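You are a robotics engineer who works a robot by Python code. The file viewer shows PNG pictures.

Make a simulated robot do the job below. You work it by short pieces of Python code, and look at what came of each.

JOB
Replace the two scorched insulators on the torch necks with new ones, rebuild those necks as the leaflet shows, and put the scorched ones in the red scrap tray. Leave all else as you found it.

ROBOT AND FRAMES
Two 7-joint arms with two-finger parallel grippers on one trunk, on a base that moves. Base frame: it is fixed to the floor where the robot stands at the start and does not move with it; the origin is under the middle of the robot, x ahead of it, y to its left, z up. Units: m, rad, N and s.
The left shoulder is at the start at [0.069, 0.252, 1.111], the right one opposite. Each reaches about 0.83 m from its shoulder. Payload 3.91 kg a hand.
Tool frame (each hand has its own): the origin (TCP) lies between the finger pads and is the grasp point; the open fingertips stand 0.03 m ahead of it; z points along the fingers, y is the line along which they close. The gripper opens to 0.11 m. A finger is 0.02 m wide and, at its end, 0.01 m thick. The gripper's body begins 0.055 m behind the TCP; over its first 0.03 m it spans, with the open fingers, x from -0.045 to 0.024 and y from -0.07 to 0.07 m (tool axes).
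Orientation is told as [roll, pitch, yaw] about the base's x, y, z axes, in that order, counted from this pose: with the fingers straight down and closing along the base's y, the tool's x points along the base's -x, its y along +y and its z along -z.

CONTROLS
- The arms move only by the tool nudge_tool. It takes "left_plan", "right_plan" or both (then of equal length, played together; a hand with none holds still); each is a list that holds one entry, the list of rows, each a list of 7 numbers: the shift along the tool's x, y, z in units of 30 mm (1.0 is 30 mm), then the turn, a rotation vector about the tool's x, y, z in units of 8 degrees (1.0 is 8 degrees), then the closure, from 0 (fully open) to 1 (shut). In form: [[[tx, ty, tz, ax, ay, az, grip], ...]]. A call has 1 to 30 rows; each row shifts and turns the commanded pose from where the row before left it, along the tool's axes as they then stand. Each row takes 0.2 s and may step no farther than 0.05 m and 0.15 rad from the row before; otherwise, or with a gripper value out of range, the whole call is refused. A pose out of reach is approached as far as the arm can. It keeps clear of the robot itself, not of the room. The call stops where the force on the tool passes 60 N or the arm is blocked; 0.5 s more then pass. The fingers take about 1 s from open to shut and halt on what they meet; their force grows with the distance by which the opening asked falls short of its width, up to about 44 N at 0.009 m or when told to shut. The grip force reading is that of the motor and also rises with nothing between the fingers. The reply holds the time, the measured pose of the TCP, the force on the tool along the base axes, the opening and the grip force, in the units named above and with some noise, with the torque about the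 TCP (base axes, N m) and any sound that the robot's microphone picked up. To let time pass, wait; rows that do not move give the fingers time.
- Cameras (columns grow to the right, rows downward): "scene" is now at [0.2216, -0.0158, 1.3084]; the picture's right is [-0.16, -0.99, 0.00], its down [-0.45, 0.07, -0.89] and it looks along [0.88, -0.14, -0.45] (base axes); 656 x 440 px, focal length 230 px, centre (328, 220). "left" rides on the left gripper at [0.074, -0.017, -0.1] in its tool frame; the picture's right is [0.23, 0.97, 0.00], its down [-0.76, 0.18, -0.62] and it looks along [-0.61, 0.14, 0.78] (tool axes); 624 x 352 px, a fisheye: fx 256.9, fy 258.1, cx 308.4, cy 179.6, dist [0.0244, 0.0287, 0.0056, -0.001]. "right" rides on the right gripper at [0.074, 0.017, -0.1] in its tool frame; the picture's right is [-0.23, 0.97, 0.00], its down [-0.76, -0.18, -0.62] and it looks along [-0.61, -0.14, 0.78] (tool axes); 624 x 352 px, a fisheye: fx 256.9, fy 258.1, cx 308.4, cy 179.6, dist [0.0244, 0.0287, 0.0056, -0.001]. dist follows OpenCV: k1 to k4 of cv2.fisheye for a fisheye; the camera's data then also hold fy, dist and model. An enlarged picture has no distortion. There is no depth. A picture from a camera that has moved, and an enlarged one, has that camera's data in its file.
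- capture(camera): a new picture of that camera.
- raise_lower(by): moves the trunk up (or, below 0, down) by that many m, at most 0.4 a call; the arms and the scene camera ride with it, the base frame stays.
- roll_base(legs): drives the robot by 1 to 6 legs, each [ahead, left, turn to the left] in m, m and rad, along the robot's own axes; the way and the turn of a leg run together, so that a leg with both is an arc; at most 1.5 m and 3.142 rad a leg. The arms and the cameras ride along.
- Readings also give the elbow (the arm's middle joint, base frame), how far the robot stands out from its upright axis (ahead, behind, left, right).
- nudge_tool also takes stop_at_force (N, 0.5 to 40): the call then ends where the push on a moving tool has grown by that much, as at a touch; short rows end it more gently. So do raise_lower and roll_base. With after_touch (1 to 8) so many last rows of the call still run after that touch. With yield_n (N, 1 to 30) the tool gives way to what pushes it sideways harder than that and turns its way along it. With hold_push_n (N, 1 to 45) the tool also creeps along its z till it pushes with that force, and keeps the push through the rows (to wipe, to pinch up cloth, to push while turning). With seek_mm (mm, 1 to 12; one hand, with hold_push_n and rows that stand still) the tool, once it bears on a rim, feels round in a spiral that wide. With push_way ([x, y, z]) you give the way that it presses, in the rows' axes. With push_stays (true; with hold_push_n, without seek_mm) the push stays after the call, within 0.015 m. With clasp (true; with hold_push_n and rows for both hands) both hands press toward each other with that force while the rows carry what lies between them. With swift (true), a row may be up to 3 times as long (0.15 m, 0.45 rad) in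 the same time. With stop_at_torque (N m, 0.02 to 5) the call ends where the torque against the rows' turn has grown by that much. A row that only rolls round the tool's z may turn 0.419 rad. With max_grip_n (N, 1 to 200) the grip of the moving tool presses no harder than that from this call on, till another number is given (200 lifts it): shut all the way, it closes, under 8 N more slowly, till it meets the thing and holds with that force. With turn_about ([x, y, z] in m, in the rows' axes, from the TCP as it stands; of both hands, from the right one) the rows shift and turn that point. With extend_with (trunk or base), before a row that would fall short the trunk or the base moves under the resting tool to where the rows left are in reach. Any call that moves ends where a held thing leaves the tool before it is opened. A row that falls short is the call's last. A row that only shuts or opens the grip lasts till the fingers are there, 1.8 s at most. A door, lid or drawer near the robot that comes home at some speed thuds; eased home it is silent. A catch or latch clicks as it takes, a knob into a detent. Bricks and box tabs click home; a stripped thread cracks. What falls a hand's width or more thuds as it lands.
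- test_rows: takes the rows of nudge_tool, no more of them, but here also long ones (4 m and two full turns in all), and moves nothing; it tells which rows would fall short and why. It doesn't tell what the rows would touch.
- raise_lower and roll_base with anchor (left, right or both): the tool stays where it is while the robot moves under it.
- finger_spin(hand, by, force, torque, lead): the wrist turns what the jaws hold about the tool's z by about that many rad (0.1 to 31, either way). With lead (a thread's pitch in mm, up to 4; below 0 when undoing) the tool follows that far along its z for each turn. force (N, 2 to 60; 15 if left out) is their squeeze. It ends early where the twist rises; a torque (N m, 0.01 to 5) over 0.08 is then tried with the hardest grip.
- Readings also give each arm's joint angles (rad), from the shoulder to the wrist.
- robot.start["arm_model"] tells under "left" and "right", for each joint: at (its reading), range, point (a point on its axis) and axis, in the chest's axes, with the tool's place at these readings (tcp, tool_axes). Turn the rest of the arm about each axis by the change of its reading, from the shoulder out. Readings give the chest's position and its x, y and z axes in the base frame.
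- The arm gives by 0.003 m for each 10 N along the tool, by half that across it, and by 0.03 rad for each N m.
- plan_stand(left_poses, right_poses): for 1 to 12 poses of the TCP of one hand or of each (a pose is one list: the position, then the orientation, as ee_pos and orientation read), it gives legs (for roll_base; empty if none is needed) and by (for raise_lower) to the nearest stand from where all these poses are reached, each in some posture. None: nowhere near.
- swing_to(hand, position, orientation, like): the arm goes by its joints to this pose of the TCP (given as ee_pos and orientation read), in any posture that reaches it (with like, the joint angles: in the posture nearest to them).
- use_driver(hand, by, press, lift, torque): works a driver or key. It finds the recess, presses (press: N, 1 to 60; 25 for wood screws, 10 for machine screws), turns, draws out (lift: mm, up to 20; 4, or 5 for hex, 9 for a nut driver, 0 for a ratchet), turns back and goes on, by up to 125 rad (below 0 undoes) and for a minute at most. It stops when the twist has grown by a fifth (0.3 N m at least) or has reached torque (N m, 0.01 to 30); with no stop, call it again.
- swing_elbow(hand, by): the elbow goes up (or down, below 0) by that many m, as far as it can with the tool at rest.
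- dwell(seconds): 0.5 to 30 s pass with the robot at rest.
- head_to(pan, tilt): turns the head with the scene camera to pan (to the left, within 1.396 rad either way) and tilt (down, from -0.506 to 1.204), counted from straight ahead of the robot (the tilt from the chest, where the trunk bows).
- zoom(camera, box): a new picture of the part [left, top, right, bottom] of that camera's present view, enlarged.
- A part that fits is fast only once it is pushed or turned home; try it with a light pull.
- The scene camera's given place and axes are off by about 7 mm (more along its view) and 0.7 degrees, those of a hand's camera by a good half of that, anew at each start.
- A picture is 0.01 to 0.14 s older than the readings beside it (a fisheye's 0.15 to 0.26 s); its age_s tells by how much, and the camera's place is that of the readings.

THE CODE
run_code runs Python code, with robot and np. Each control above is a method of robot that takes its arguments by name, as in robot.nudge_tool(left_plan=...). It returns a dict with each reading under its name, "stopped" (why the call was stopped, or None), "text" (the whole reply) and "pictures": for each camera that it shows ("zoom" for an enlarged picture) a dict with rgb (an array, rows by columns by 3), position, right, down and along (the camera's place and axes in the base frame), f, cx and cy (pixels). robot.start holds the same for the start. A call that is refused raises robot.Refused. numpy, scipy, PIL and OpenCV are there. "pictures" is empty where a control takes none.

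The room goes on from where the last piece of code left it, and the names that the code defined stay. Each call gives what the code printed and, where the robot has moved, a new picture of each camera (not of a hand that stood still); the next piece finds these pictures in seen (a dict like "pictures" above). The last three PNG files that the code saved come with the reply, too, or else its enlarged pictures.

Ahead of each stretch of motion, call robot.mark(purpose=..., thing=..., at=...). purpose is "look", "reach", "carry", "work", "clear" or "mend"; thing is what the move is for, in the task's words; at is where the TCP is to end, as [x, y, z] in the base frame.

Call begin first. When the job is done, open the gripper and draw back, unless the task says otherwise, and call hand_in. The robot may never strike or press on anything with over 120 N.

Request:
begin()

```text
The code runs in /workdir/runs/start0.
time_s: 0.0
left_ee_pos: [0.4319, 0.0252, 1.2973]
left_orientation: [0.001, -0.001, 0.002]
left_wrist_force: [-0.2, 0.5, -0.1]
left_moment: [-0.01, 0.0, -0.02]
left_finger_gap: 0.11
left_grip_force: 0.0
left_joint angles: [2.824, 0.141, -1.471, 1.154, -0.922, 2.011, -1.939]
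left_elbow: [0.3137, 0.2726, 1.3398]
right_ee_pos: [0.3792, -0.3503, 1.2653]
right_orientation: [0.0, -0.001, 0.0]
right_wrist_force: [0.3, -0.7, -0.2]
right_moment: [-0.05, 0.03, -0.04]
right_finger_gap: 0.1102
right_grip_force: 0.1
right_joint angles: [0.4, 2.342, 0.637, 1.669, 2.421, -1.843, 0.525]
right_elbow: [0.1204, -0.4774, 1.3501]
trunk travel left (down, up): [-0.375, 0.139]
robot x, y, heading: [-0.0035, 0.0014, 0.005]
stands out: [0.479, 0.3, 0.34, 0.559]
chest position: [0.0519, 0.0005, 1.1196]
chest axes: [[0.8749, 0.0, -0.4843], [0.0, 1.0, 0.0], [0.4843, 0.0, 0.8749]]
head pan, tilt: [-0.161, 0.469]
at 0 s; pictures: scene, right, left
```

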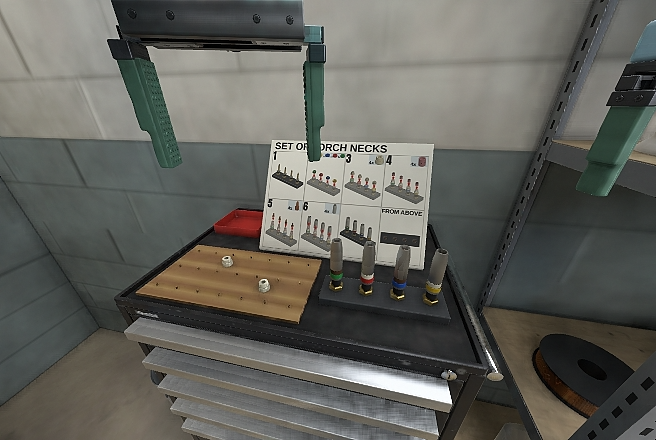

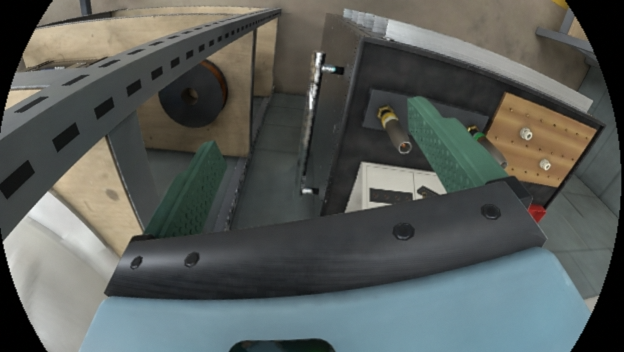

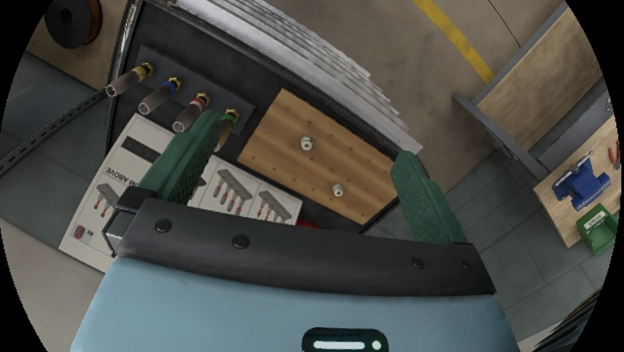

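```python
from PIL import Image
def sv(p,name,scale=1):
    im=Image.fromarray(p['rgb'].astype(np.uint8))
    if scale!=1: im=im.resize((int(im.width*scale),int(im.height*scale)),Image.LANCZOS)
    im.save(name)
def Z(cam,box,name):
    r=robot.zoom(camera=cam,box=box); p=r['pictures']['zoom']; sv(p,name); return p
z1=Z('scene',[255,135,440,265],'a.png')
z2=Z('scene',[310,225,460,330],'b.png')
z3=Z('scene',[125,195,335,335],'c.png')
print(z1['rgb'].shape,{k:v for k,v in z1.items() if k!='rgb'})
print(robot.start.keys()); print(robot.start['text'] if 'text' in robot.start else '')
print(robot.start['arm_model'])
```

```text
(440, 656, 3) {'position': array([ 0.2216, -0.0158,  1.3084]), 'right': array([-0.1595, -0.9872,  0.    ]), 'down': array([-0.4471,  0.0722, -0.8915]), 'along': array([ 0.8801, -0.1422, -0.4529]), 'f': 780.3, 'cx': 262.0, 'cy': 287.7, 'age_s': 0.021}
dict_keys(['stopped', 'text', 'time_s', 'left_ee_pos', 'left_orientation', 'left_wrist_force', 'left_moment', 'left_finger_gap', 'left_grip_force', 'left_joint angles', 'left_elbow', 'right_ee_pos', 'right_orientation', 'right_wrist_force', 'right_moment', 'right_finger_gap', 'right_grip_force', 'right_joint angles', 'right_elbow', 'trunk travel left (down, up)', 'robot x, y, heading', 'stands out', 'chest position', 'chest axes', 'head pan, tilt', 'pictures', 'arm_model'])
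time_s: 0.0
left_ee_pos: [0.4319, 0.0252, 1.2973]
left_orientation: [0.001, -0.001, 0.002]
left_wrist_force: [-0.2, 0.5, -0.1]
left_moment: [-0.01, 0.0, -0.02]
left_finger_gap: 0.11
left_grip_force: 0.0
left_joint angles: [2.824, 0.141, -1.471, 1.154, -0.922, 2.011, -1.939]
left_elbow: [0.3137, 0.2726, 1.3398]
right_ee_pos: [0.3792, -0.3503, 1.2653]
right_orientation: [0.0, -0.001, 0.0]
right_wrist_force: [0.3, -0.7, -0.2]
right_moment: [-0.05, 0.03, -0.04]
right_finger_gap: 0.1102
right_grip_force: 0.1
right_joint angles: [0.4, 2.342, 0.637, 1.669, 2.421, -1.843, 0.525]
right_elbow: [0.1204, -0.4774, 1.3501]
trunk travel left (down, up): [-0.375, 0.139]
robot x, y, heading: [-0.0035, 0.0014, 0.005]
stands out: [0.479, 0.3, 0.34, 0.559]
chest position: [0.0519, 0.0005, 1.1196]
chest axes: [[0.8749, 0.0, -0.4843], [0.0, 1.0, 0.0], [0.4843, 0.0, 0.8749]]
head pan, tilt: [-0.161, 0.469]
{'left': {'at': [2.82429, 0.14224, -1.47219, 1.15436, -0.92101, 2.00992, -1.93941], 'range': [[-1.15192, 2.96706], [-0.40143, 2.56563], [-2.56563, 2.56563], [0.03491, 2.51327], [-2.86234, 2.86234], [-2.00713, 2.00713], [-3.00197, 3.00197]], 'point': [[0.02, 0.182, 0.0], [0.02, 0.252, 0.0], [0.0508, 0.2661, 0.0939], [0.1213, 0.2696, 0.3179], [0.1382, 0.2025, 0.394], [0.1548, 0.0263, 0.5049], [0.1815, 0.0263, 0.4568]], 'axis': [[0.0, -1.0, 0.0], [-0.9501, 0.0, 0.3119], [-0.3088, -0.1417, -0.9405], [0.9498, -0.0975, -0.2972], [-0.0795, 0.8436, -0.531], [0.8155, 0.3614, 0.452], [-0.4851, 0.0008, 0.8745]], 'slides': [False, False, False, False, False, False, False], 'tcp': [0.2469, 0.0261, 0.3387], 'tool_axes': [[-0.8745, -0.0012, -0.4851], [-0.0007, 1.0, -0.0013], [0.4851, -0.0008, -0.8745]]}, 'right': {'at': [0.39968, 2.34206, 0.63774, 1.66906, 2.4199, -1.84342, 0.52569], 'range': [[-1.15192, 2.96706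], [-0.40143, 2.56563], [-2.56563, 2.56563], [0.03491, 2.51327], [-2.86234, 2.86234], [-2.00713, 2.00713], [-3.00197, 3.00197]], 'point': [[0.02, -0.182, 0.0], [0.02, -0.252, 0.0], [-0.0071, -0.3236, 0.0641], [-0.053, -0.4782, 0.2349], [-0.0007, -0.4508, 0.319], [0.1242, -0.3499, 0.4526], [0.1509, -0.3499, 0.4045]], 'axis': [[0.0, -1.0, 0.0], [-0.9212, 0.0, -0.3891], [-0.2712, -0.717, 0.6421], [-0.7726, 0.56, 0.299], [0.5978, 0.4834, 0.6395], [0.4389, -0.8649, 0.2435], [0.4851, 0.0, -0.8745]], 'slides': [False, False, False, False, False, False, False], 'tcp': [0.2164, -0.3499, 0.2864], 'tool_axes': [[-0.8745, -0.0001, -0.4851], [-0.0001, 1.0, -0.0001], [0.4851, 0.0, -0.8745]]}}
at 0 s; pictures: a.png, b.png, c.png
```

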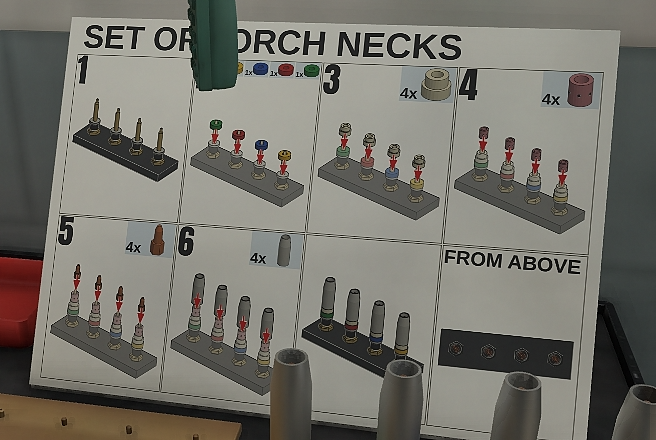

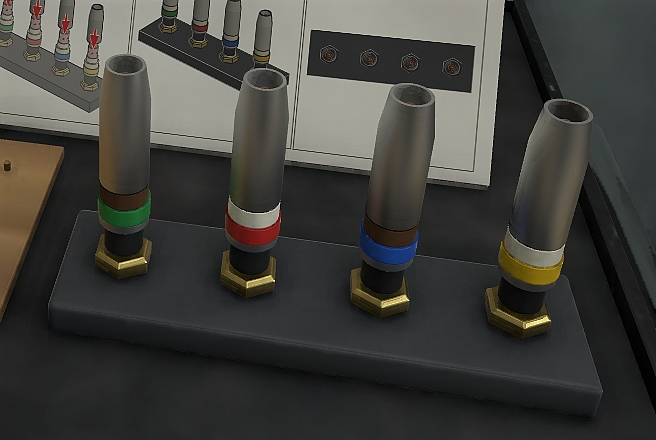

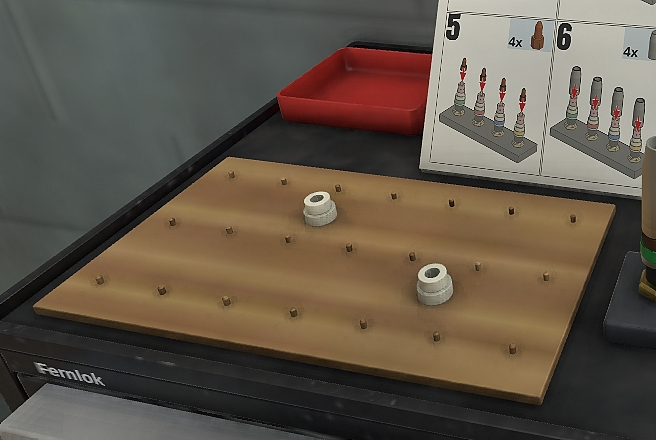

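```python
a=Z('scene',[268,148,350,203],'a.png')
b=Z('scene',[345,150,435,210],'b.png')
c=Z('scene',[260,195,350,255],'c.png')
```

```text
at 0 s; pictures: a.png, b.png, c.png
```

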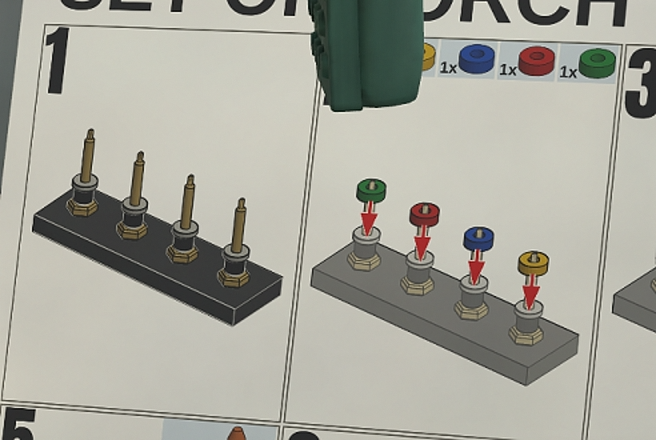

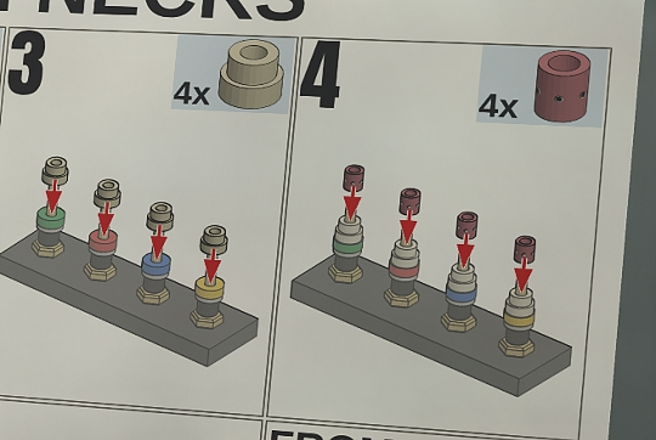

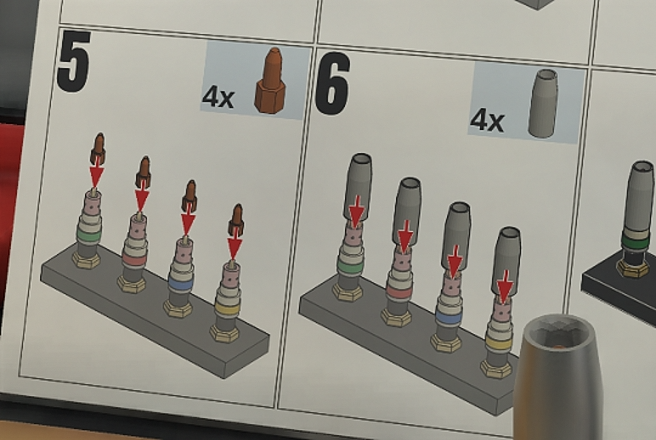

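```python
a=Z('left',[90,40,270,170],'a.png')
b=Z('left',[230,80,420,230],'b.png')
c=Z('right',[350,70,520,190],'c.png')
for p in (a,b,c): print({k:v for k,v in p.items() if k!='rgb'})
print({k:{kk:vv for kk,vv in v.items() if kk!='rgb'} for k,v in robot.start['pictures'].items()})
```

```text
{'position': array([0.3576, 0.0095, 1.398 ]), 'right': array([-0.2275,  0.9738, -0.0023]), 'down': array([0.761 , 0.1792, 0.6234]), 'along': array([ 0.6075,  0.1401, -0.7818]), 'f': 592.8, 'cx': 713.1, 'cy': 549.8, 'age_s': 0.204}
{'position': array([0.3576, 0.0095, 1.398 ]), 'right': array([-0.2275,  0.9738, -0.0023]), 'down': array([0.761 , 0.1792, 0.6234]), 'along': array([ 0.6075,  0.1401, -0.7818]), 'f': 767.0, 'cx': 252.6, 'cy': 396.2, 'age_s': 0.204}
{'position': array([ 0.3054, -0.3343,  1.3661]), 'right': array([ 0.2266,  0.974 , -0.    ]), 'down': array([ 0.7602, -0.1769,  0.625 ]), 'along': array([ 0.6087, -0.1418, -0.7806]), 'f': 666.3, 'cx': -108.9, 'cy': 483.9, 'age_s': 0.214}
{'scene': {'position': array([ 0.2216, -0.0158,  1.3084]), 'right': array([-0.1595, -0.9872,  0.    ]), 'down': array([-0.4471,  0.0722, -0.8915]), 'along': array([ 0.8801, -0.1422, -0.4529]), 'f': 230.5, 'cx': 328.0, 'cy': 220.0, 'age_s': 0.021}, 'right': {'position': array([ 0.3054, -0.3343,  1.3661]), 'right': array([ 0.2266,  0.974 , -0.    ]), 'down': array([ 0.7602, -0.1769,  0.625 ]), 'along': array([ 0.6087, -0.1418, -0.7806]), 'f': 256.9, 'cx': 308.4, 'cy': 179.6, 'fy': 258.1, 'dist': array([ 0.0244,  0.0287,  0.0056, -0.001 ]), 'model': 'fisheye', 'age_s': 0.214}, 'left': {'position': array([0.3576, 0.0095, 1.398 ]), 'right': array([-0.2275,  0.9738, -0.0023]), 'down': array([0.761 , 0.1792, 0.6234]), 'along': array([ 0.6075,  0.1401, -0.7818]), 'f': 256.9, 'cx': 308.4, 'cy': 179.6, 'fy':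 258.1, 'dist': array([ 0.0244,  0.0287,  0.0056, -0.001 ]), 'model': 'fisheye', 'age_s': 0.204}}
at 0 s; pictures: a.png, b.png, c.png
```

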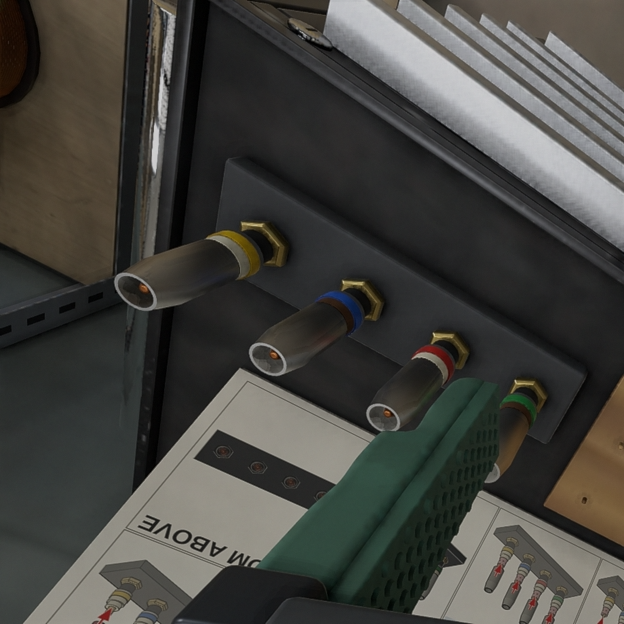

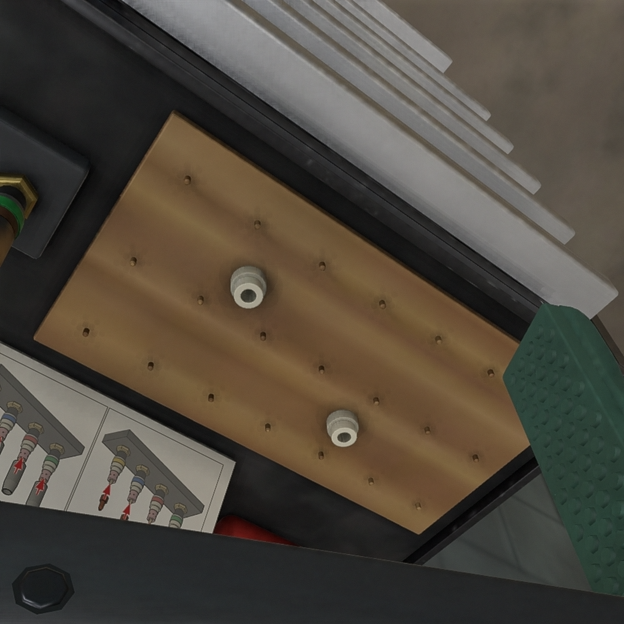

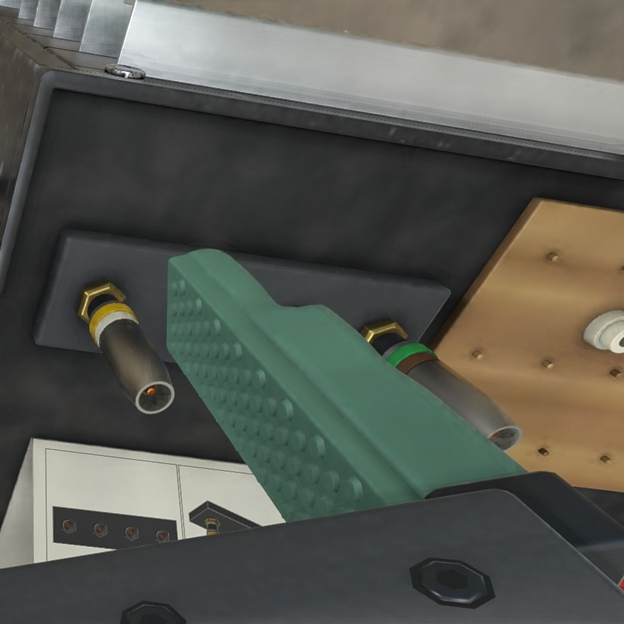

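```python
import cv2
La,Lb,Rc=a,b,c
def ray(p,u,v):
    if p.get('model')=='fisheye':
        K=np.array([[p['f'],0,p['cx']],[0,p['fy'],p['cy']],[0,0,1.]])
        x,y=cv2.fisheye.undistortPoints(np.array([[[u,v]]],float),K,np.array(p['dist'],float))[0,0]
    else:
        x=(u-p['cx'])/p['f']; y=(v-p['cy'])/p['f']
    d=np.array(p['along'])+x*np.array(p['right'])+y*np.array(p['down'])
    return np.array(p['position'],float),d/np.linalg.norm(d)
def proj(p,X):
    d=np.array(X,float)-p['position']; c=np.array([d@p['right'],d@p['down'],d@p['along']])
    if p.get('model')=='fisheye':
        r=np.hypot(c[0],c[1]); th=np.arctan2(r,c[2]); k=p['dist']
        td=th*(1+k[0]*th**2+k[1]*th**4+k[2]*th**6+k[3]*th**8)
        return np.array([p['cx']+p['f']*td*c[0]/r,p['cy']+p['fy']*td*c[1]/r])
    return np.array([p['cx']+p['f']*c[0]/c[2],p['cy']+p['f']*c[1]/c[2]])
def tri(*rs):
    A=np.zeros((3,3));B=np.zeros(3)
    for o,d in rs:
        M=np.eye(3)-np.outer(d,d);A+=M;B+=M@o
    X=np.linalg.solve(A,B)
    return X.round(4),[round(float(np.linalg.norm(np.cross(X-o,d))),4) for o,d in rs]
def onz(p,u,v,z):
    o,d=ray(p,u,v); return o+d*(z-o[2])/d[2]
print('yellow',tri(ray(z2,567,111),ray(La,135,291),ray(Rc,154,397)))
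print('yellow LR',tri(ray(La,135,291),ray(Rc,154,397)))
print('yellow SL',tri(ray(z2,567,111),ray(La,135,291)))
print('yellow SR',tri(ray(z2,567,111),ray(Rc,154,397)))
print('blue',tri(ray(z2,412,95),ray(La,267,358)))
print('red',tri(ray(z2,265,78),ray(La,383,417)))
print('green',tri(ray(z2,125,64),ray(Rc,505,437)))
print('insA',tri(ray(z3,432,271),ray(Lb,248,295)))
print('insB',tri(ray(z3,317,199),ray(Lb,344,437)))
print('board corner near right',tri(ray(z3,543,397),ray(Lb,175,113),ray(Rc,540,198)))
print('board corner far right',tri(ray(z3,615,205),ray(Lb,35,339)))
print('board corner far left',tri(ray(z3,228,157),ray(Lb,421,533)))
print('pin near right',tri(ray(z3,513,346),ray(Lb,187,181),ray(Rc,552,257)))
print('base corner',tri(ray(z2,603,393),ray(La,228,157),ray(Rc,65,230)))
print('base corner',tri(ray(z2,50,306),ray(La,587,370),ray(Rc,451,287)))
```

```text
yellow (array([ 0.5001, -0.2492,  1.091 ]), [0.001, 0.0023, 0.003])
yellow LR (array([ 0.5005, -0.2492,  1.0897]), [0.0026, 0.0026])
yellow SL (array([ 0.5036, -0.2518,  1.0892]), [0.0005, 0.0005])
yellow SR (array([ 0.4978, -0.249 ,  1.0919]), [0.0017, 0.0017])
blue (array([ 0.5261, -0.1974,  1.0875]), [0.001, 0.001])
red (array([ 0.5483, -0.1418,  1.0871]), [0.0017, 0.0017])
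green (array([ 0.5539, -0.0843,  1.0973]), [0.0004, 0.0004])
insA (array([0.6032, 0.06  , 0.9813]), [0.0028, 0.0028])
insB (array([0.71  , 0.1571, 0.9734]), [0.003, 0.003])
board corner near right (array([ 0.4985, -0.0049,  0.9751]), [0.0051, 0.0065, 0.0051])
board corner far right (array([ 0.6849, -0.0726,  0.9583]), [0.0026, 0.0026])
board corner far left (array([0.815 , 0.26  , 0.9554]), [0.0038, 0.0038])
pin near right (array([0.5333, 0.0094, 0.9801]), [0.004, 0.0054, 0.0042])
base corner (array([ 0.4561, -0.2648,  0.9783]), [0.0035, 0.0037, 0.0063])
base corner (array([ 0.5361, -0.0455,  0.9845]), [0.0038, 0.0041, 0.0031])
at 0 s; pictures: none, as the robot has not moved
```

```python
s1=Z('scene',[315,232,409,302],'a.png')
s2=Z('scene',[190,190,290,257],'b.png')
s3=Z('scene',[90,0,350,175],'c.png')
for p in (s1,s2,s3): print({k:v for k,v in p.items() if k in('f','cx','cy')},p['rgb'].shape)
```

```text
{'f': 1449.1, 'cx': 114.3, 'cy': -75.4} (440, 656, 3)
{'f': 1512.3, 'cx': 905.3, 'cy': 197.0} (440, 656, 3)
{'f': 579.6, 'cx': 599.5, 'cy': 553.1} (440, 656, 3)
at 0 s; pictures: a.png, b.png, c.png
```

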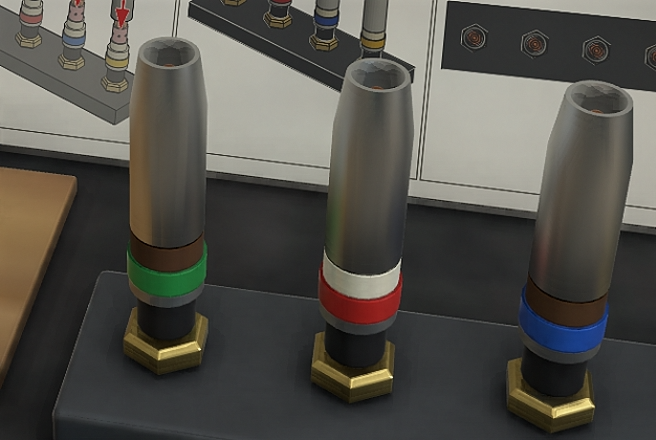

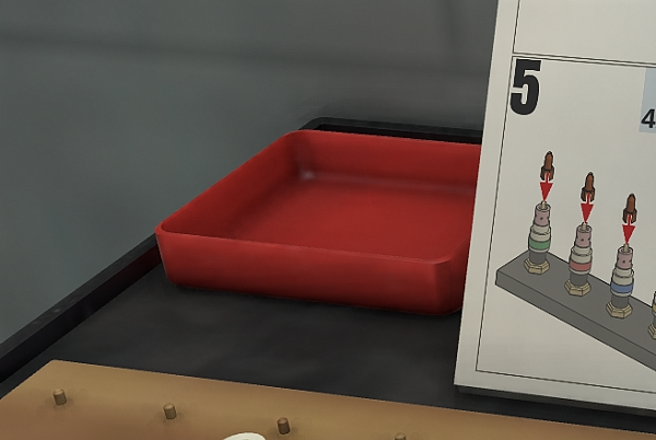

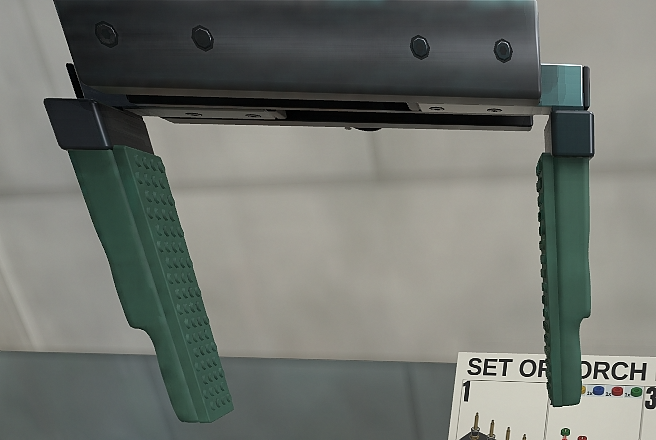

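```python
from scipy.optimize import least_squares
from scipy.spatial.transform import Rotation as Rot
def corr(p,dp,dr):
    # corrections in the camera's own axes
    M=np.array([p['right'],p['down'],p['along']],float).T
    U,_,Vt=np.linalg.svd(M); M=U@Vt
    q=dict(p); M2=M@Rot.from_rotvec(dr).as_matrix()
    q['position']=np.array(p['position'])+M@np.array(dp); q['right'],q['down'],q['along']=M2.T
    return q
Sp=[[(513,349),(436,337),(364,324),(294,313),(226,301),(162,290),(99,280)],[(546,277),(478,267),(412,257),(349,248),(288,239),(229,230),(172,222)],[(573,218),(511,211),(451,203),(394,196),(338,188),(284,181),(232,175)]]
Lp=[[(187,181),(257,223),(322,266),(382,304),(438,340),(491,373)],[(133,261),(200,300),(263,336),(321,369),(376,401),(427,430),(476,458)],[(86,331),(150,366),(211,398),(267,427),(321,455),(371,481),(418,506)]]
Rp={(0,0):(552,257),(1,0):(478,355),(1,1):(548,363),(1,2):(617,372)}
def model(x):
    o=x[18:21];an=x[21];sa,sb=x[22:24]
    e1=np.array([np.cos(an),np.sin(an),0]);e2=np.array([-np.sin(an),np.cos(an),0])
    pin=lambda i,j:o+i*sa*e1+j*sb*e2
    n0=x[24:27];an2=x[27];sn=x[28]
    f2=np.array([-np.sin(an2),np.cos(an2),0])
    neck=lambda k:n0-k*sn*f2
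    return pin,neck
def res(x):
    cs=lambda p:corr(p,x[0:3],x[3:6]);cl=lambda p:corr(p,x[6:9],x[9:12]);cr=lambda p:corr(p,x[12:15],x[15:18])
    pin,neck=model(x);r=[]
    Z3,Z2,LA,LB,RC=cs(z3),cs(z2),cl(La),cl(Lb),cr(Rc)
    for i in range(3):
        for j,uv in enumerate(Sp[i]): r+=list(proj(Z3,pin(i,j))-uv)
        for j,uv in enumerate(Lp[i]): r+=list(proj(LB,pin(i,j))-uv)
    for (i,j),uv in Rp.items(): r+=list(proj(RC,pin(i,j))-uv)
    for k,uv in enumerate([(125,64),(265,78),(412,95),(567,111)]): r+=list(proj(Z2,neck(k))-uv)
    for k,uv in {3:(135,291),2:(267,358),1:(383,417)}.items(): r+=list(proj(LA,neck(k))-uv)
    for k,uv in {3:(154,397),0:(505,437)}.items(): r+=list(proj(RC,neck(k))-uv)
    r+=list(x[0:3]/0.005)+list(x[3:6]/0.008)+list(x[6:9]/0.0025)+list(x[9:12]/0.004)+list(x[12:15]/0.0025)+list(x[15:18]/0.004)
    return np.array(r)
x0=np.zeros(29);x0[18:]=[0.533,0.009,0.97,-0.35,0.07,0.05,0.56,-0.08,1.09,-0.35,0.06]
s=least_squares(res,x0,x_scale=0.01);np.set_printoptions(suppress=True,precision=4,linewidth=150)
print(s.x,np.sqrt(np.mean(s.fun**2)));print(s.fun.round(1))
X0=s.x;pin,neck=model(X0)
for k in range(4):print(neck(k))
cs=lambda p:corr(p,X0[0:3],X0[3:6]);cl=lambda p:corr(p,X0[6:9],X0[9:12])
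print('insA',tri(ray(cs(z3),432,271),ray(cl(Lb),248,295)))
print('insB',tri(ray(cs(z3),317,199),ray(cl(Lb),344,437)))
print('board corner near right',tri(ray(cs(z3),543,397),ray(cl(Lb),175,113)))
print('board corner far right',tri(ray(cs(z3),615,205),ray(cl(Lb),35,339)))
print('board corner far left',tri(ray(cs(z3),228,157),ray(cl(Lb),421,533)))
print('leaflet bottom right',tri(ray(cs(z2),489,186),ray(cl(La),241,368)))
print('leaflet bottom left',tri(ray(cs(z3),420,168),ray(cl(Lb),236,461)))
```

```text
[-0.0031  0.0011 -0.009   0.0042 -0.0006  0.0043 -0.0004 -0.0022 -0.0028 -0.0006  0.0026 -0.0026  0.0012  0.003   0.0045 -0.0003 -0.0104  0.0012
  0.5402  0.012   0.9676 -0.369   0.0651  0.0499  0.566  -0.0836  1.0889 -0.3621  0.0602] 0.5702450356364064
[-0.5  0.   0.6 -0.7 -0.3  0.1 -0.3 -0.6  0.5  0.2 -0.2  0.3  0.6 -0.1 -0.1 -1.3 -0.2  1.1 -0.4 -0.6 -0.1 -0.3  0.2 -0.6 -0.2 -0.2 -0.1 -0.5 -0.1
 -0.5  0.4 -0.   0.1 -0.3  0.1 -0.2  0.1  0.2  0.2 -0.2 -0.   0.1  0.1 -0.3 -0.3 -0.3  0.2  0.3 -0.1 -0.2  0.3  0.4 -0.3  0.2 -0.6  0.9 -0.1 -0.1
  0.3  0.2 -0.3 -0.3 -0.2  0.4 -0.3  0.4 -0.8 -0.4  0.1  0.9  0.6 -0.2 -0.1 -0.5  0.5  0.2 -0.2  0.2 -0.1  0.6  0.3  0.4  0.3 -0.8 -0.  -1.  -0.3
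  0.3 -0.8  0.5 -0.4  0.8 -0.4  1.2  0.2 -0.6  0.9 -0.5 -0.   0.2  0.1  0.1 -0.2 -0.4  1.   0.2 -0.4  0.9 -0.6  0.2 -1.8  0.5 -0.1  0.5 -0.2 -0.9
 -1.1 -0.1  0.7 -0.7  0.5  1.2  1.8 -0.1 -2.6  0.3]
[ 0.566  -0.0836  1.0889]
[ 0.5447 -0.1399  1.0889]
[ 0.5233 -0.1962  1.0889]
[ 0.502  -0.2526  1.0889]
insA (array([0.5968, 0.0622, 0.9868]), [0.0, 0.0])
insB (array([0.6995, 0.1575, 0.9824]), [0.0002, 0.0002])
board corner near right (array([ 0.5049, -0.003 ,  0.9642]), [0.0016, 0.0016])
board corner far right (array([ 0.6782, -0.0695,  0.964 ]), [0.0007, 0.0007])
board corner far left (array([0.7994, 0.2573, 0.9677]), [0.0009, 0.0009])
leaflet bottom right (array([ 0.6053, -0.3013,  0.9623]), [0.0004, 0.0004])
leaflet bottom left (array([0.7571, 0.0892, 0.9652]), [0.0007, 0.0007])
at 0 s; pictures: none, as the robot has not moved
```

```python
AN=-0.365
e1=np.array([np.cos(AN),np.sin(AN),0]);e2=np.array([-np.sin(AN),np.cos(AN),0])
uvz=lambda P:np.array([P@e1,P@e2,P[2]]).round(4)
def onplane(p,u,v,n,c):
    o,d=ray(p,u,v);return o+d*(c-o@n)/(d@n)
for nm,P in dict(green=neck(0),blue=neck(2),pin00=pin(0,0),pin20=pin(2,0),insA=np.array([0.5968,0.0622,0.9868]),insB=np.array([0.6995,0.1575,0.9824]),lbl=np.array([0.7571,0.0892,0.9652]),lbr=np.array([0.6053,-0.3013,0.9623])).items():print(nm,uvz(P))
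cL=np.array([0.7571,0.0892,0])@e2
print('leaflet TL',uvz(onplane(cs(z1),72,17,e2,cL)))
print('leaflet TR',uvz(onplane(cs(z1),620,30,e2,np.array([0.6053,-0.3013,0])@e2)))
print('tray bottom front-left',uvz(onz(cs(s2),170,285,0.959)),'front-right',uvz(onz(cs(s2),445,314,0.959)))
for zz in (0.98,0.985,0.99):
  print(zz,'tray rim FL',uvz(onz(cs(s2),155,232,zz)),'FR',uvz(onz(cs(s2),447,262,zz)),'BL',uvz(onz(cs(s2),295,130,zz)))
# heights on the green neck: front points of edges
g=neck(0);dv=g-cs(s1)['position'];dv[2]=0;dv/=np.linalg.norm(dv)
for nm,(u,v,r) in dict(nozbot=(166,248,0.0105),insbot=(166,273,0.0105),ringbot=(166,297,0.012),nuttop=(166,352,0.012)).items():
    print(nm,onplane(cs(s1),u,v,dv,g@dv-r))
for nm,(l,r_,v) in dict(top=(138,200,52),noz=(130,207,160),ins=(131,203,245),ring=(127,208,262)).items():
    print(nm,np.linalg.norm(onplane(cs(s1),l,v,dv,g@dv)-onplane(cs(s1),r_,v,dv,g@dv)),onplane(cs(s1),l,v,dv,g@dv)[2])
```

```text
green [0.5586 0.124  1.0889]
blue [0.5589 0.0035 1.0889]
pin00 [0.5003 0.204  0.9676]
pin20 [0.6305 0.2035 0.9676]
insA [0.5353 0.2711 0.9868]
insB [0.5972 0.3968 0.9824]
lbl [0.6754 0.3536 0.9652]
lbr [ 0.673  -0.0654  0.9623]
leaflet TL [0.8282 0.3536 1.2232]
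leaflet TR [ 0.8157 -0.0654  1.2257]
tray bottom front-left [0.7338 0.5271 0.959 ] front-right [0.7347 0.3886 0.959 ]
0.98 tray rim FL [0.7451 0.5377 0.98  ] FR [0.7451 0.3897 0.98  ] BL [0.864  0.5381 0.98  ]
0.985 tray rim FL [0.737  0.5306 0.985 ] FR [0.737  0.3848 0.985 ] BL [0.854 0.531 0.985]
0.99 tray rim FL [0.7288 0.5234 0.99  ] FR [0.7288 0.3799 0.99  ] BL [0.844  0.5238 0.99  ]
nozbot [ 0.5557 -0.0818  1.0261]
insbot [ 0.5556 -0.0819  1.0165]
ringbot [ 0.5541 -0.0817  1.0083]
nuttop [ 0.5541 -0.082   0.9861]
top 0.017994061739468607 1.089137065976724
noz 0.02325982186917187 1.0508120883156367
ins 0.022473548091863516 1.018427107283656
ring 0.025450830074311974 1.0116515961211838
at 0 s; pictures: none, as the robot has not moved
```

```python
W=lambda u,v,z:u*e1+v*e2+np.array([0,0,z])
def P(u,v,z,yaw=AN,pitch=0,roll=0): return list(map(float,W(u,v,z)))+[roll,pitch,yaw]
work=[P(.5586,.124,1.045),P(.5586,.124,1.19),P(.5589,.0035,1.045),P(.5589,.0035,1.19),P(.5,.204,0.995),P(.63,.204,0.995),P(.597,.397,0.995)]
def ps(l):
    r=robot.plan_stand(left_poses=l);print(r['text'] if r else r)
ps(work)
ps(work+[P(.77,.46,1.0)])
ps(work+[P(.75,.46,1.0,yaw=0,pitch=-0.5)])
ps(work+[P(.75,.46,1.0,yaw=0,pitch=-0.8)])
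ps([P(.77,.46,1.0)])
```

```text
legs: [[0.15, -0.15, 0.0]]
by: 0.0
legs: [[0.225, 0.0, 0.0], [0.0, 0.0, -0.262]]
by: 0.0
legs: [[0.15, -0.075, 0.0], [0.0, 0.0, -0.262]]
by: 0.0
legs: [[0.15, -0.15, 0.0]]
by: 0.0
legs: [[0.3, 0.075, 0.0], [0.0, 0.0, -0.262]]
by: 0.0
at 0 s; pictures: scene
```

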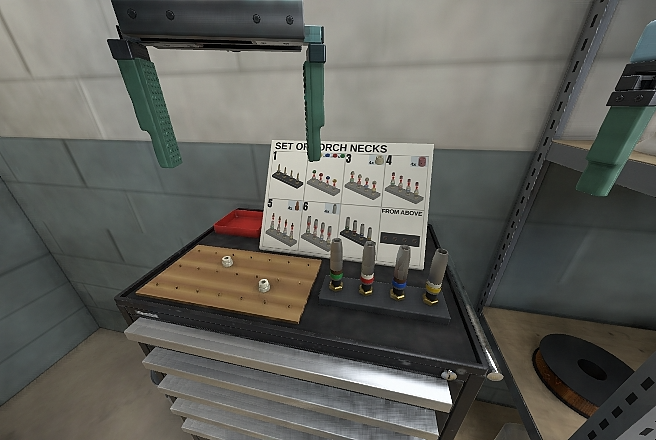

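```python
t1=Z('scene',[100,280,340,440],'a.png')
t2=Z('scene',[420,230,656,440],'b.png')
t3=Z('right',[0,0,330,240],'c.png')
```

```text
at 0 s; pictures: a.png, b.png, c.png
```

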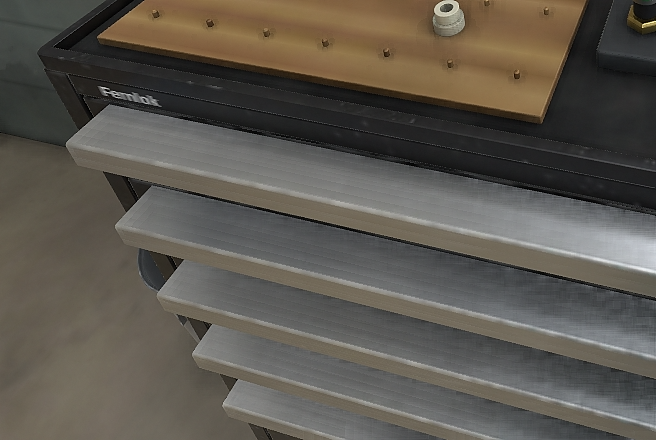

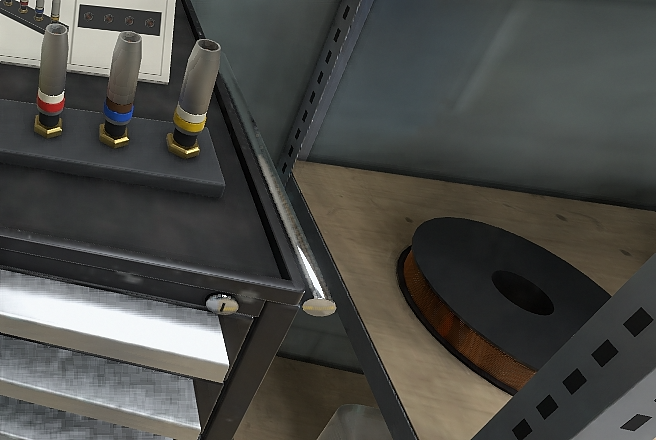

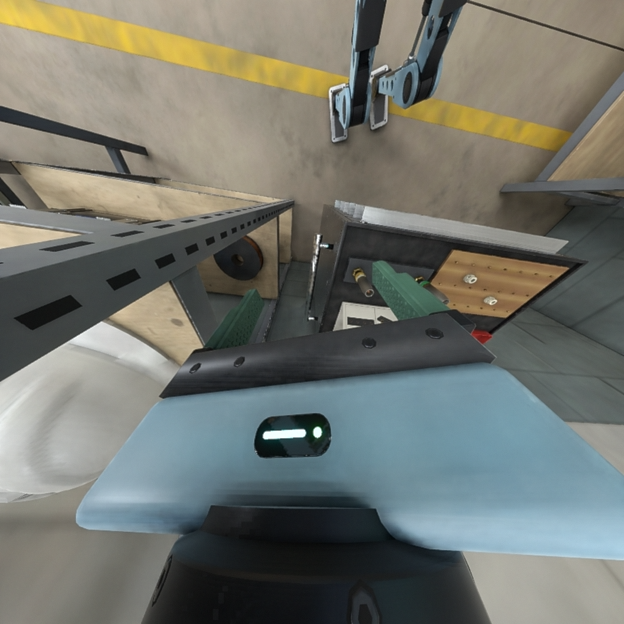

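```python
cr=lambda p:corr(p,X0[12:15],X0[15:18])
T3=cr(t3)
print({k:v for k,v in t3.items() if k in('f','cx','cy')})
for nm,uv in dict(post=(293,203),footR_toe=(338,142),footR_heel=(338,84),footL_toe=(378,128),footL_heel=(380,66),bench=(503,188)).items():
    Pp=onz(T3,*uv,0.0);print(nm,Pp,uvz(Pp))
h=tri(ray(cs(t2),232,345),ray(cr(Rc),122,62));print('handle right front',h,uvz(h[0]))
h=tri(ray(cs(t1),66,146),ray(cl(Lb),618,294));print('handle left front',h,uvz(h[0]))
h=tri(ray(cs(t1),115,226),ray(cl(Lb),575,237));print('handle2 left front',h,uvz(h[0]))
# post left edge seen from the scene camera & right camera
o1,d1=ray(cs(t2),560,350);o2,d2=ray(T3,100,325)
A=np.array([d1[:2],-d2[:2]]).T;t=np.linalg.solve(A,(o2-o1)[:2]);print('post edge',o1+d1*t[0],uvz(o1+d1*t[0]))
```

```text
{'f': 145.5, 'cx': 311.8, 'cy': 311.8}
post [ 0.3197 -0.4923  0.    ] [ 0.4744 -0.3458  0.    ]
footR_toe [ 0.0958 -0.1259  0.    ] [ 0.1345 -0.0833  0.    ]
footR_heel [-0.1085 -0.1004  0.    ] [-0.0655 -0.1325  0.    ]
footL_toe [0.0967 0.1125 0.    ] [0.0502 0.1396 0.    ]
footL_heel [-0.11    0.1139  0.    ] [-0.1434  0.0672  0.    ]
bench [0.5867 0.9837 0.    ] [0.1969 1.1283 0.    ]
handle right front (array([ 0.3804, -0.2251,  0.9218]), [0.008, 0.008]) [ 0.4357 -0.0745  0.9218]
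handle left front (array([0.5741, 0.3312, 0.9185]), [0.0001, 0.0001]) [0.4181 0.5143 0.9185]
handle2 left front (array([0.5771, 0.3331, 0.8225]), [0.0001, 0.0001]) [0.4202 0.5172 0.8225]
post edge [ 0.3517 -0.5281  0.8552] [ 0.517  -0.3678  0.8552]
at 0 s; pictures: none, as the robot has not moved
```

```python
AM=robot.start['arm_model']
def fk(q,side='left'):
    m=AM[side];R=np.eye(3);t=np.zeros(3);pts=[]
    for i in range(7):
        ax=np.array(m['axis'][i]);ax/=np.linalg.norm(ax);p=np.array(m['point'][i])
        pts.append(R@p+t)
        Ri=Rot.from_rotvec(ax*(q[i]-m['at'][i])).as_matrix()
        t=R@(p-Ri@p)+t;R=R@Ri
    return R@np.array(m['tcp'])+t,R@np.array(m['tool_axes']).T,pts
R0=np.diag([-1.,1,-1])
def Rof(o): return Rot.from_euler('xyz',o).as_matrix()@R0
Cp=np.array(robot.start['chest position']);CR=np.array(robot.start['chest axes']).T
print(Cp+CR@fk(AM['left']['at'])[0])
def ik(pos,Rw,q0,side='left'):
    pc=CR.T@(pos-Cp);Rc_=CR.T@Rw;rg=np.array(AM[side]['range'])
    def f(q):
        p,R,_=fk(q,side);return np.r_[(p-pc)*10,Rot.from_matrix(R@Rc_.T).as_rotvec()*2,0.003*(q-q0)]
    s=least_squares(f,np.clip(q0,rg[:,0]+.06,rg[:,1]-.06),bounds=(rg[:,0]+.05,rg[:,1]-.05))
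    return s.x,np.linalg.norm(s.fun[:6])/10
tg=dict(g=(.5586,.124,1.045),gH=(.5586,.124,1.17),b=(.5589,.0035,1.045),bH=(.5589,.0035,1.17),p00=(.5,.204,.995),p20=(.63,.204,.995),iB=(.597,.397,.995),tray=(.77,.46,1.0),trayH=(.77,.46,1.06))
for (bu,bv,hd) in [(0.13,0.15,-0.365),(0.15,0.15,-0.365),(0.15,0.12,-0.25),(0.15,0.18,-0.45)]:
    B=W(bu,bv,0);Rb=Rot.from_euler('z',hd).as_matrix();print(bu,bv,hd,B)
    for k,v in tg.items():
        q,e=ik(Rb.T@(W(*v)-B),Rb.T@Rof([0,0,AN]),np.array(AM['left']['at']))
        print('  ',k,q.round(2),round(e,4),uvz(B+Rb@(Cp+CR@fk(q)[2][3])))
```

```text
[0.4319 0.0266 1.2964]
0.13 0.15 -0.365 [0.175  0.0937 0.    ]
   g [ 2.48  0.17 -1.65  1.68 -1.17  1.52 -1.65] 0.0 [0.5062 0.4282 1.2398]
   gH [ 2.66  0.13 -1.54  1.45 -1.    1.73 -1.76] 0.0 [0.4769 0.4147 1.2955]
   b [ 2.49 -0.21 -1.67  1.27 -1.13  1.53 -1.7 ] 0.0 [0.4932 0.3051 1.2358]
   bH [ 2.68 -0.27 -1.56  0.98 -1.    1.76 -1.83] 0.0 [0.4577 0.2858 1.2868]
   p00 [ 2.43  0.42 -1.68  2.11 -1.27  1.44 -1.49] 0.0 [0.4972 0.5112 1.2154]
   p20 [ 2.37  0.35 -1.73  1.64 -1.3   1.5  -1.88] 0.0 [0.5098 0.488  1.1994]
   iB [ 2.41  0.91 -1.76  1.97 -1.35  1.57 -2.1 ] 0.0 [0.4161 0.647  1.1797]
   tray [ 2.33  0.61 -1.8   1.09 -1.35  1.59 -2.69] 0.0 [0.4815 0.5688 1.1761]
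   trayH [ 2.41  0.57 -1.78  1.   -1.32  1.7  -2.72] 0.0 [0.4811 0.557  1.2016]
0.15 0.15 -0.365 [0.1937 0.0866 0.    ]
   g [ 2.5   0.17 -1.64  1.75 -1.16  1.5  -1.59] 0.0 [0.5241 0.4307 1.244 ]
   gH [ 2.68  0.14 -1.53  1.52 -0.97  1.71 -1.71] 0.0 [0.4934 0.4198 1.3003]
   b [ 2.51 -0.2  -1.66  1.34 -1.12  1.51 -1.64] 0.0 [0.512  0.3086 1.2411]
   bH [ 2.69 -0.24 -1.54  1.08 -0.98  1.74 -1.76] 0.0 [0.4768 0.2934 1.2929]
   p00 [ 2.44  0.42 -1.67  2.17 -1.27  1.43 -1.42] 0.0 [0.5163 0.5105 1.2188]
   p20 [ 2.38  0.37 -1.72  1.73 -1.3   1.49 -1.82] 0.0 [0.5272 0.4946 1.2016]
   iB [ 2.42  0.94 -1.75  2.05 -1.35  1.57 -2.06] 0.0 [0.4273 0.6548 1.179 ]
   tray [ 2.35  0.67 -1.8   1.22 -1.35  1.59 -2.62] 0.0 [0.4893 0.5875 1.1775]
   trayH [ 2.43  0.64 -1.77  1.14 -1.32  1.7  -2.65] 0.0 [0.4887 0.5775 1.2022]
0.15 0.12 -0.25 [0.183  0.0586 0.    ]
   g [ 2.49  0.13 -1.63  1.71 -1.17  1.51 -1.69] 0.0 [0.4935 0.4257 1.2414]
   gH [ 2.67  0.09 -1.51  1.48 -0.99  1.72 -1.8 ] 0.0 [0.4645 0.4113 1.2976]
   b [ 2.51 -0.24 -1.64  1.33 -1.12  1.51 -1.71] 0.0 [0.4883 0.304  1.2404]
   bH [ 2.7  -0.29 -1.52  1.06 -0.98  1.74 -1.84] 0.0 [0.4541 0.2858 1.2922]
   p00 [ 2.42  0.39 -1.66  2.13 -1.27  1.44 -1.55] 0.0 [0.4784 0.5105 1.2153]
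   p20 [ 2.37  0.29 -1.71  1.65 -1.3   1.49 -1.93] 0.0 [0.4949 0.4812 1.2002]
   iB [ 2.4   0.84 -1.74  1.93 -1.35  1.56 -2.18] 0.0 [0.3963 0.6315 1.1819]
   tray [ 2.31  0.49 -1.79  0.99 -1.34  1.6  -2.77] 0.0 [0.4732 0.5434 1.1755]
   trayH [ 2.39  0.45 -1.77  0.9  -1.31  1.7  -2.81] 0.0 [0.4734 0.53   1.2018]
0.15 0.18 -0.45 [0.2044 0.1146 0.    ]
   g [ 2.51  0.19 -1.66  1.75 -1.16  1.5  -1.52] 0.0 [0.5457 0.4323 1.246 ]
   gH [ 2.69  0.15 -1.55  1.52 -0.97  1.7  -1.64] 0.0 [0.5138 0.4239 1.3022]
   b [ 2.5  -0.19 -1.67  1.32 -1.12  1.51 -1.59] 0.0 [0.5258 0.3104 1.2403]
   bH [ 2.69 -0.24 -1.56  1.04 -0.98  1.74 -1.72] 0.0 [0.4895 0.2964 1.2914]
   p00 [ 2.45  0.42 -1.68  2.18 -1.26  1.42 -1.33] 0.0 [0.5445 0.5073 1.2223]
   p20 [ 2.39  0.4  -1.73  1.76 -1.29  1.49 -1.73] 0.0 [0.5522 0.5022 1.203 ]
   iB [ 2.44  1.   -1.76  2.12 -1.34  1.57 -1.95] 0.0 [0.4563 0.6717 1.1776]
   tray [ 2.37  0.78 -1.81  1.35 -1.36  1.59 -2.51] 0.0 [0.5053 0.6181 1.1774]
   trayH [ 2.45  0.75 -1.77  1.28 -1.33  1.71 -2.53] 0.0 [0.5045 0.6094 1.2008]
at 0 s; pictures: none, as the robot has not moved
```

```python
B=W(0.135,0.155,0);th=AN-0.005
d=Rot.from_euler('z',-0.005).apply(B-np.array([-0.0035,0.0014,0]))[:2]
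V=np.array([[np.sin(th)/th,-(1-np.cos(th))/th],[(1-np.cos(th))/th,np.sin(th)/th]])
al=np.linalg.solve(V,d);print(B,al)
robot.mark(purpose='reach',thing='torch necks',at=[float(v) for v in B+Rot.from_euler('z',AN).apply([0.435,0.024,1.297])])
r=robot.roll_base(legs=[[float(al[0]),float(al[1]),float(th)]]);print(r['text'])
r=robot.head_to(pan=0.0,tilt=0.85);print(r['text'])
```

```text
[0.1814 0.0966 0.    ] [0.1658 0.1275]
time_s: 2.1
left_ee_pos: [0.5983, -0.0361, 1.2969]
left_orientation: [-0.002, 0.0, -0.369]
left_wrist_force: [0.6, 0.4, 0.0]
left_moment: [-0.01, 0.01, -0.01]
left_finger_gap: 0.11
left_grip_force: 0.0
left_joint angles: [2.824, 0.141, -1.471, 1.155, -0.922, 2.011, -1.939]
left_elbow: [0.5735, 0.2347, 1.3375]
right_ee_pos: [0.4148, -0.3683, 1.266]
right_orientation: [-0.001, 0.0, -0.37]
right_wrist_force: [-0.1, 0.3, 0.2]
right_moment: [-0.03, 0.02, -0.02]
right_finger_gap: 0.1102
right_grip_force: 0.1
right_joint angles: [0.4, 2.342, 0.637, 1.669, 2.419, -1.843, 0.525]
right_elbow: [0.1223, -0.3944, 1.3514]
trunk travel left (down, up): [-0.375, 0.139]
robot x, y, heading: [0.1862, 0.0957, -0.367]
stands out: [0.48, 0.299, 0.34, 0.558]
chest position: [0.2338, 0.0758, 1.1205]
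chest axes: [[0.8154, -0.3163, -0.4849], [0.3615, 0.9324, -0.0003], [0.4522, -0.175, 0.8746]]
head pan, tilt: [-0.161, 0.469]
time_s: 3.3
left_ee_pos: [0.5974, -0.0373, 1.297]
left_orientation: [0.0, 0.0, -0.369]
left_wrist_force: [-0.4, 0.0, 0.1]
left_moment: [0.0, 0.04, 0.0]
left_finger_gap: 0.11
left_grip_force: 0.2
left_joint angles: [2.824, 0.141, -1.471, 1.154, -0.922, 2.011, -1.939]
left_elbow: [0.5718, 0.2348, 1.3402]
right_ee_pos: [0.4135, -0.3682, 1.2663]
right_orientation: [-0.001, -0.001, -0.37]
right_wrist_force: [-0.2, 0.3, 0.2]
right_moment: [-0.02, 0.0, -0.01]
right_finger_gap: 0.1102
right_grip_force: 0.1
right_joint angles: [0.4, 2.342, 0.637, 1.669, 2.419, -1.843, 0.525]
right_elbow: [0.1273, -0.3943, 1.3519]
trunk travel left (down, up): [-0.375, 0.139]
robot x, y, heading: [0.1866, 0.0958, -0.367]
stands out: [0.479, 0.3, 0.34, 0.559]
chest position: [0.2333, 0.0759, 1.1205]
chest axes: [[0.8156, -0.3165, -0.4843], [0.3618, 0.9323, 0.0], [0.4515, -0.1752, 0.8749]]
head pan, tilt: [-0.026, 0.792]
cut short: leg 1
at 3 s; pictures: scene, right, left
```

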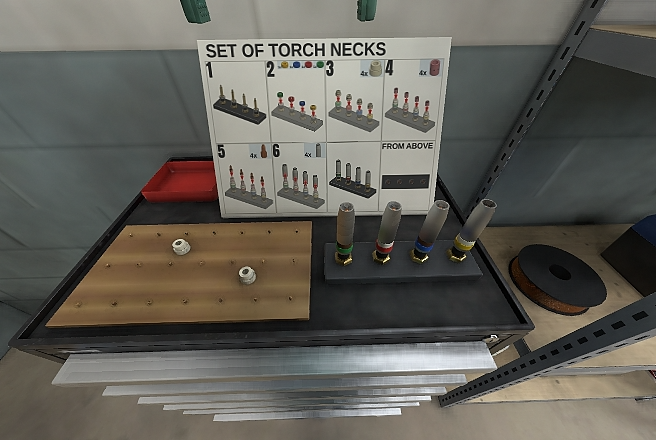

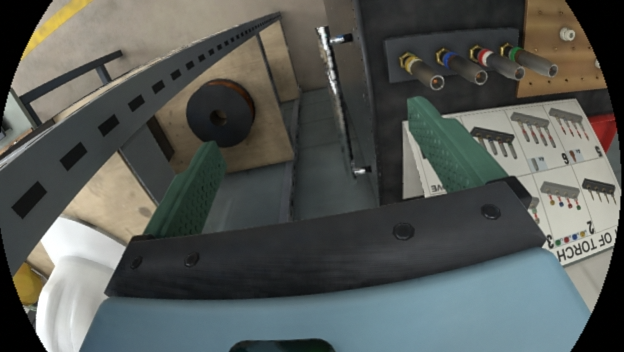

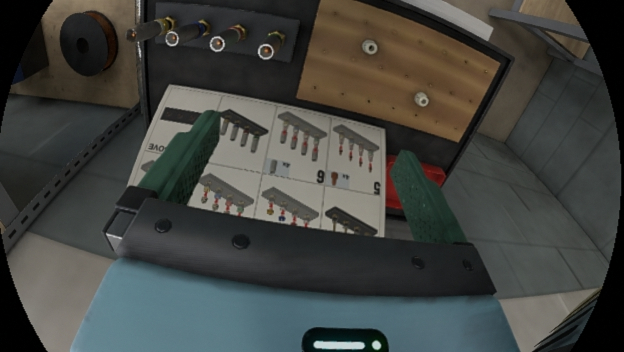

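```python
u1=Z('scene',[320,185,510,300],'a.png')
u2=Z('left',[125,0,305,80],'b.png')
u3=Z('right',[390,20,570,110],'c.png')
def ov(p,pts,name):
    im=p['rgb'].astype(np.uint8).copy()
    for X in pts:
        u,v=proj(p,X);cv2.drawMarker(im,(int(round(u)),int(round(v))),(0,255,255),cv2.MARKER_CROSS,7,1)
    Image.fromarray(im).save(name)
for p,c in ((u1,cs),(u2,cl),(u3,cr)): print([proj(c(p),neck(k)).round(1) for k in range(4)])
```

```text
[array([94.6, 98.3]), array([258.4,  93.9]), array([420.7,  89.5]), array([581.4,  85.2])]
[array([515.6, 400.5]), array([372.5, 364.5]), array([220. , 326.2]), array([ 57.3, 285.3])]
[array([476.1, 331.8]), array([341.9, 363.7]), array([217.7, 393.2]), array([102.5, 420.7])]
at 3 s; pictures: a.png, b.png, c.png
```

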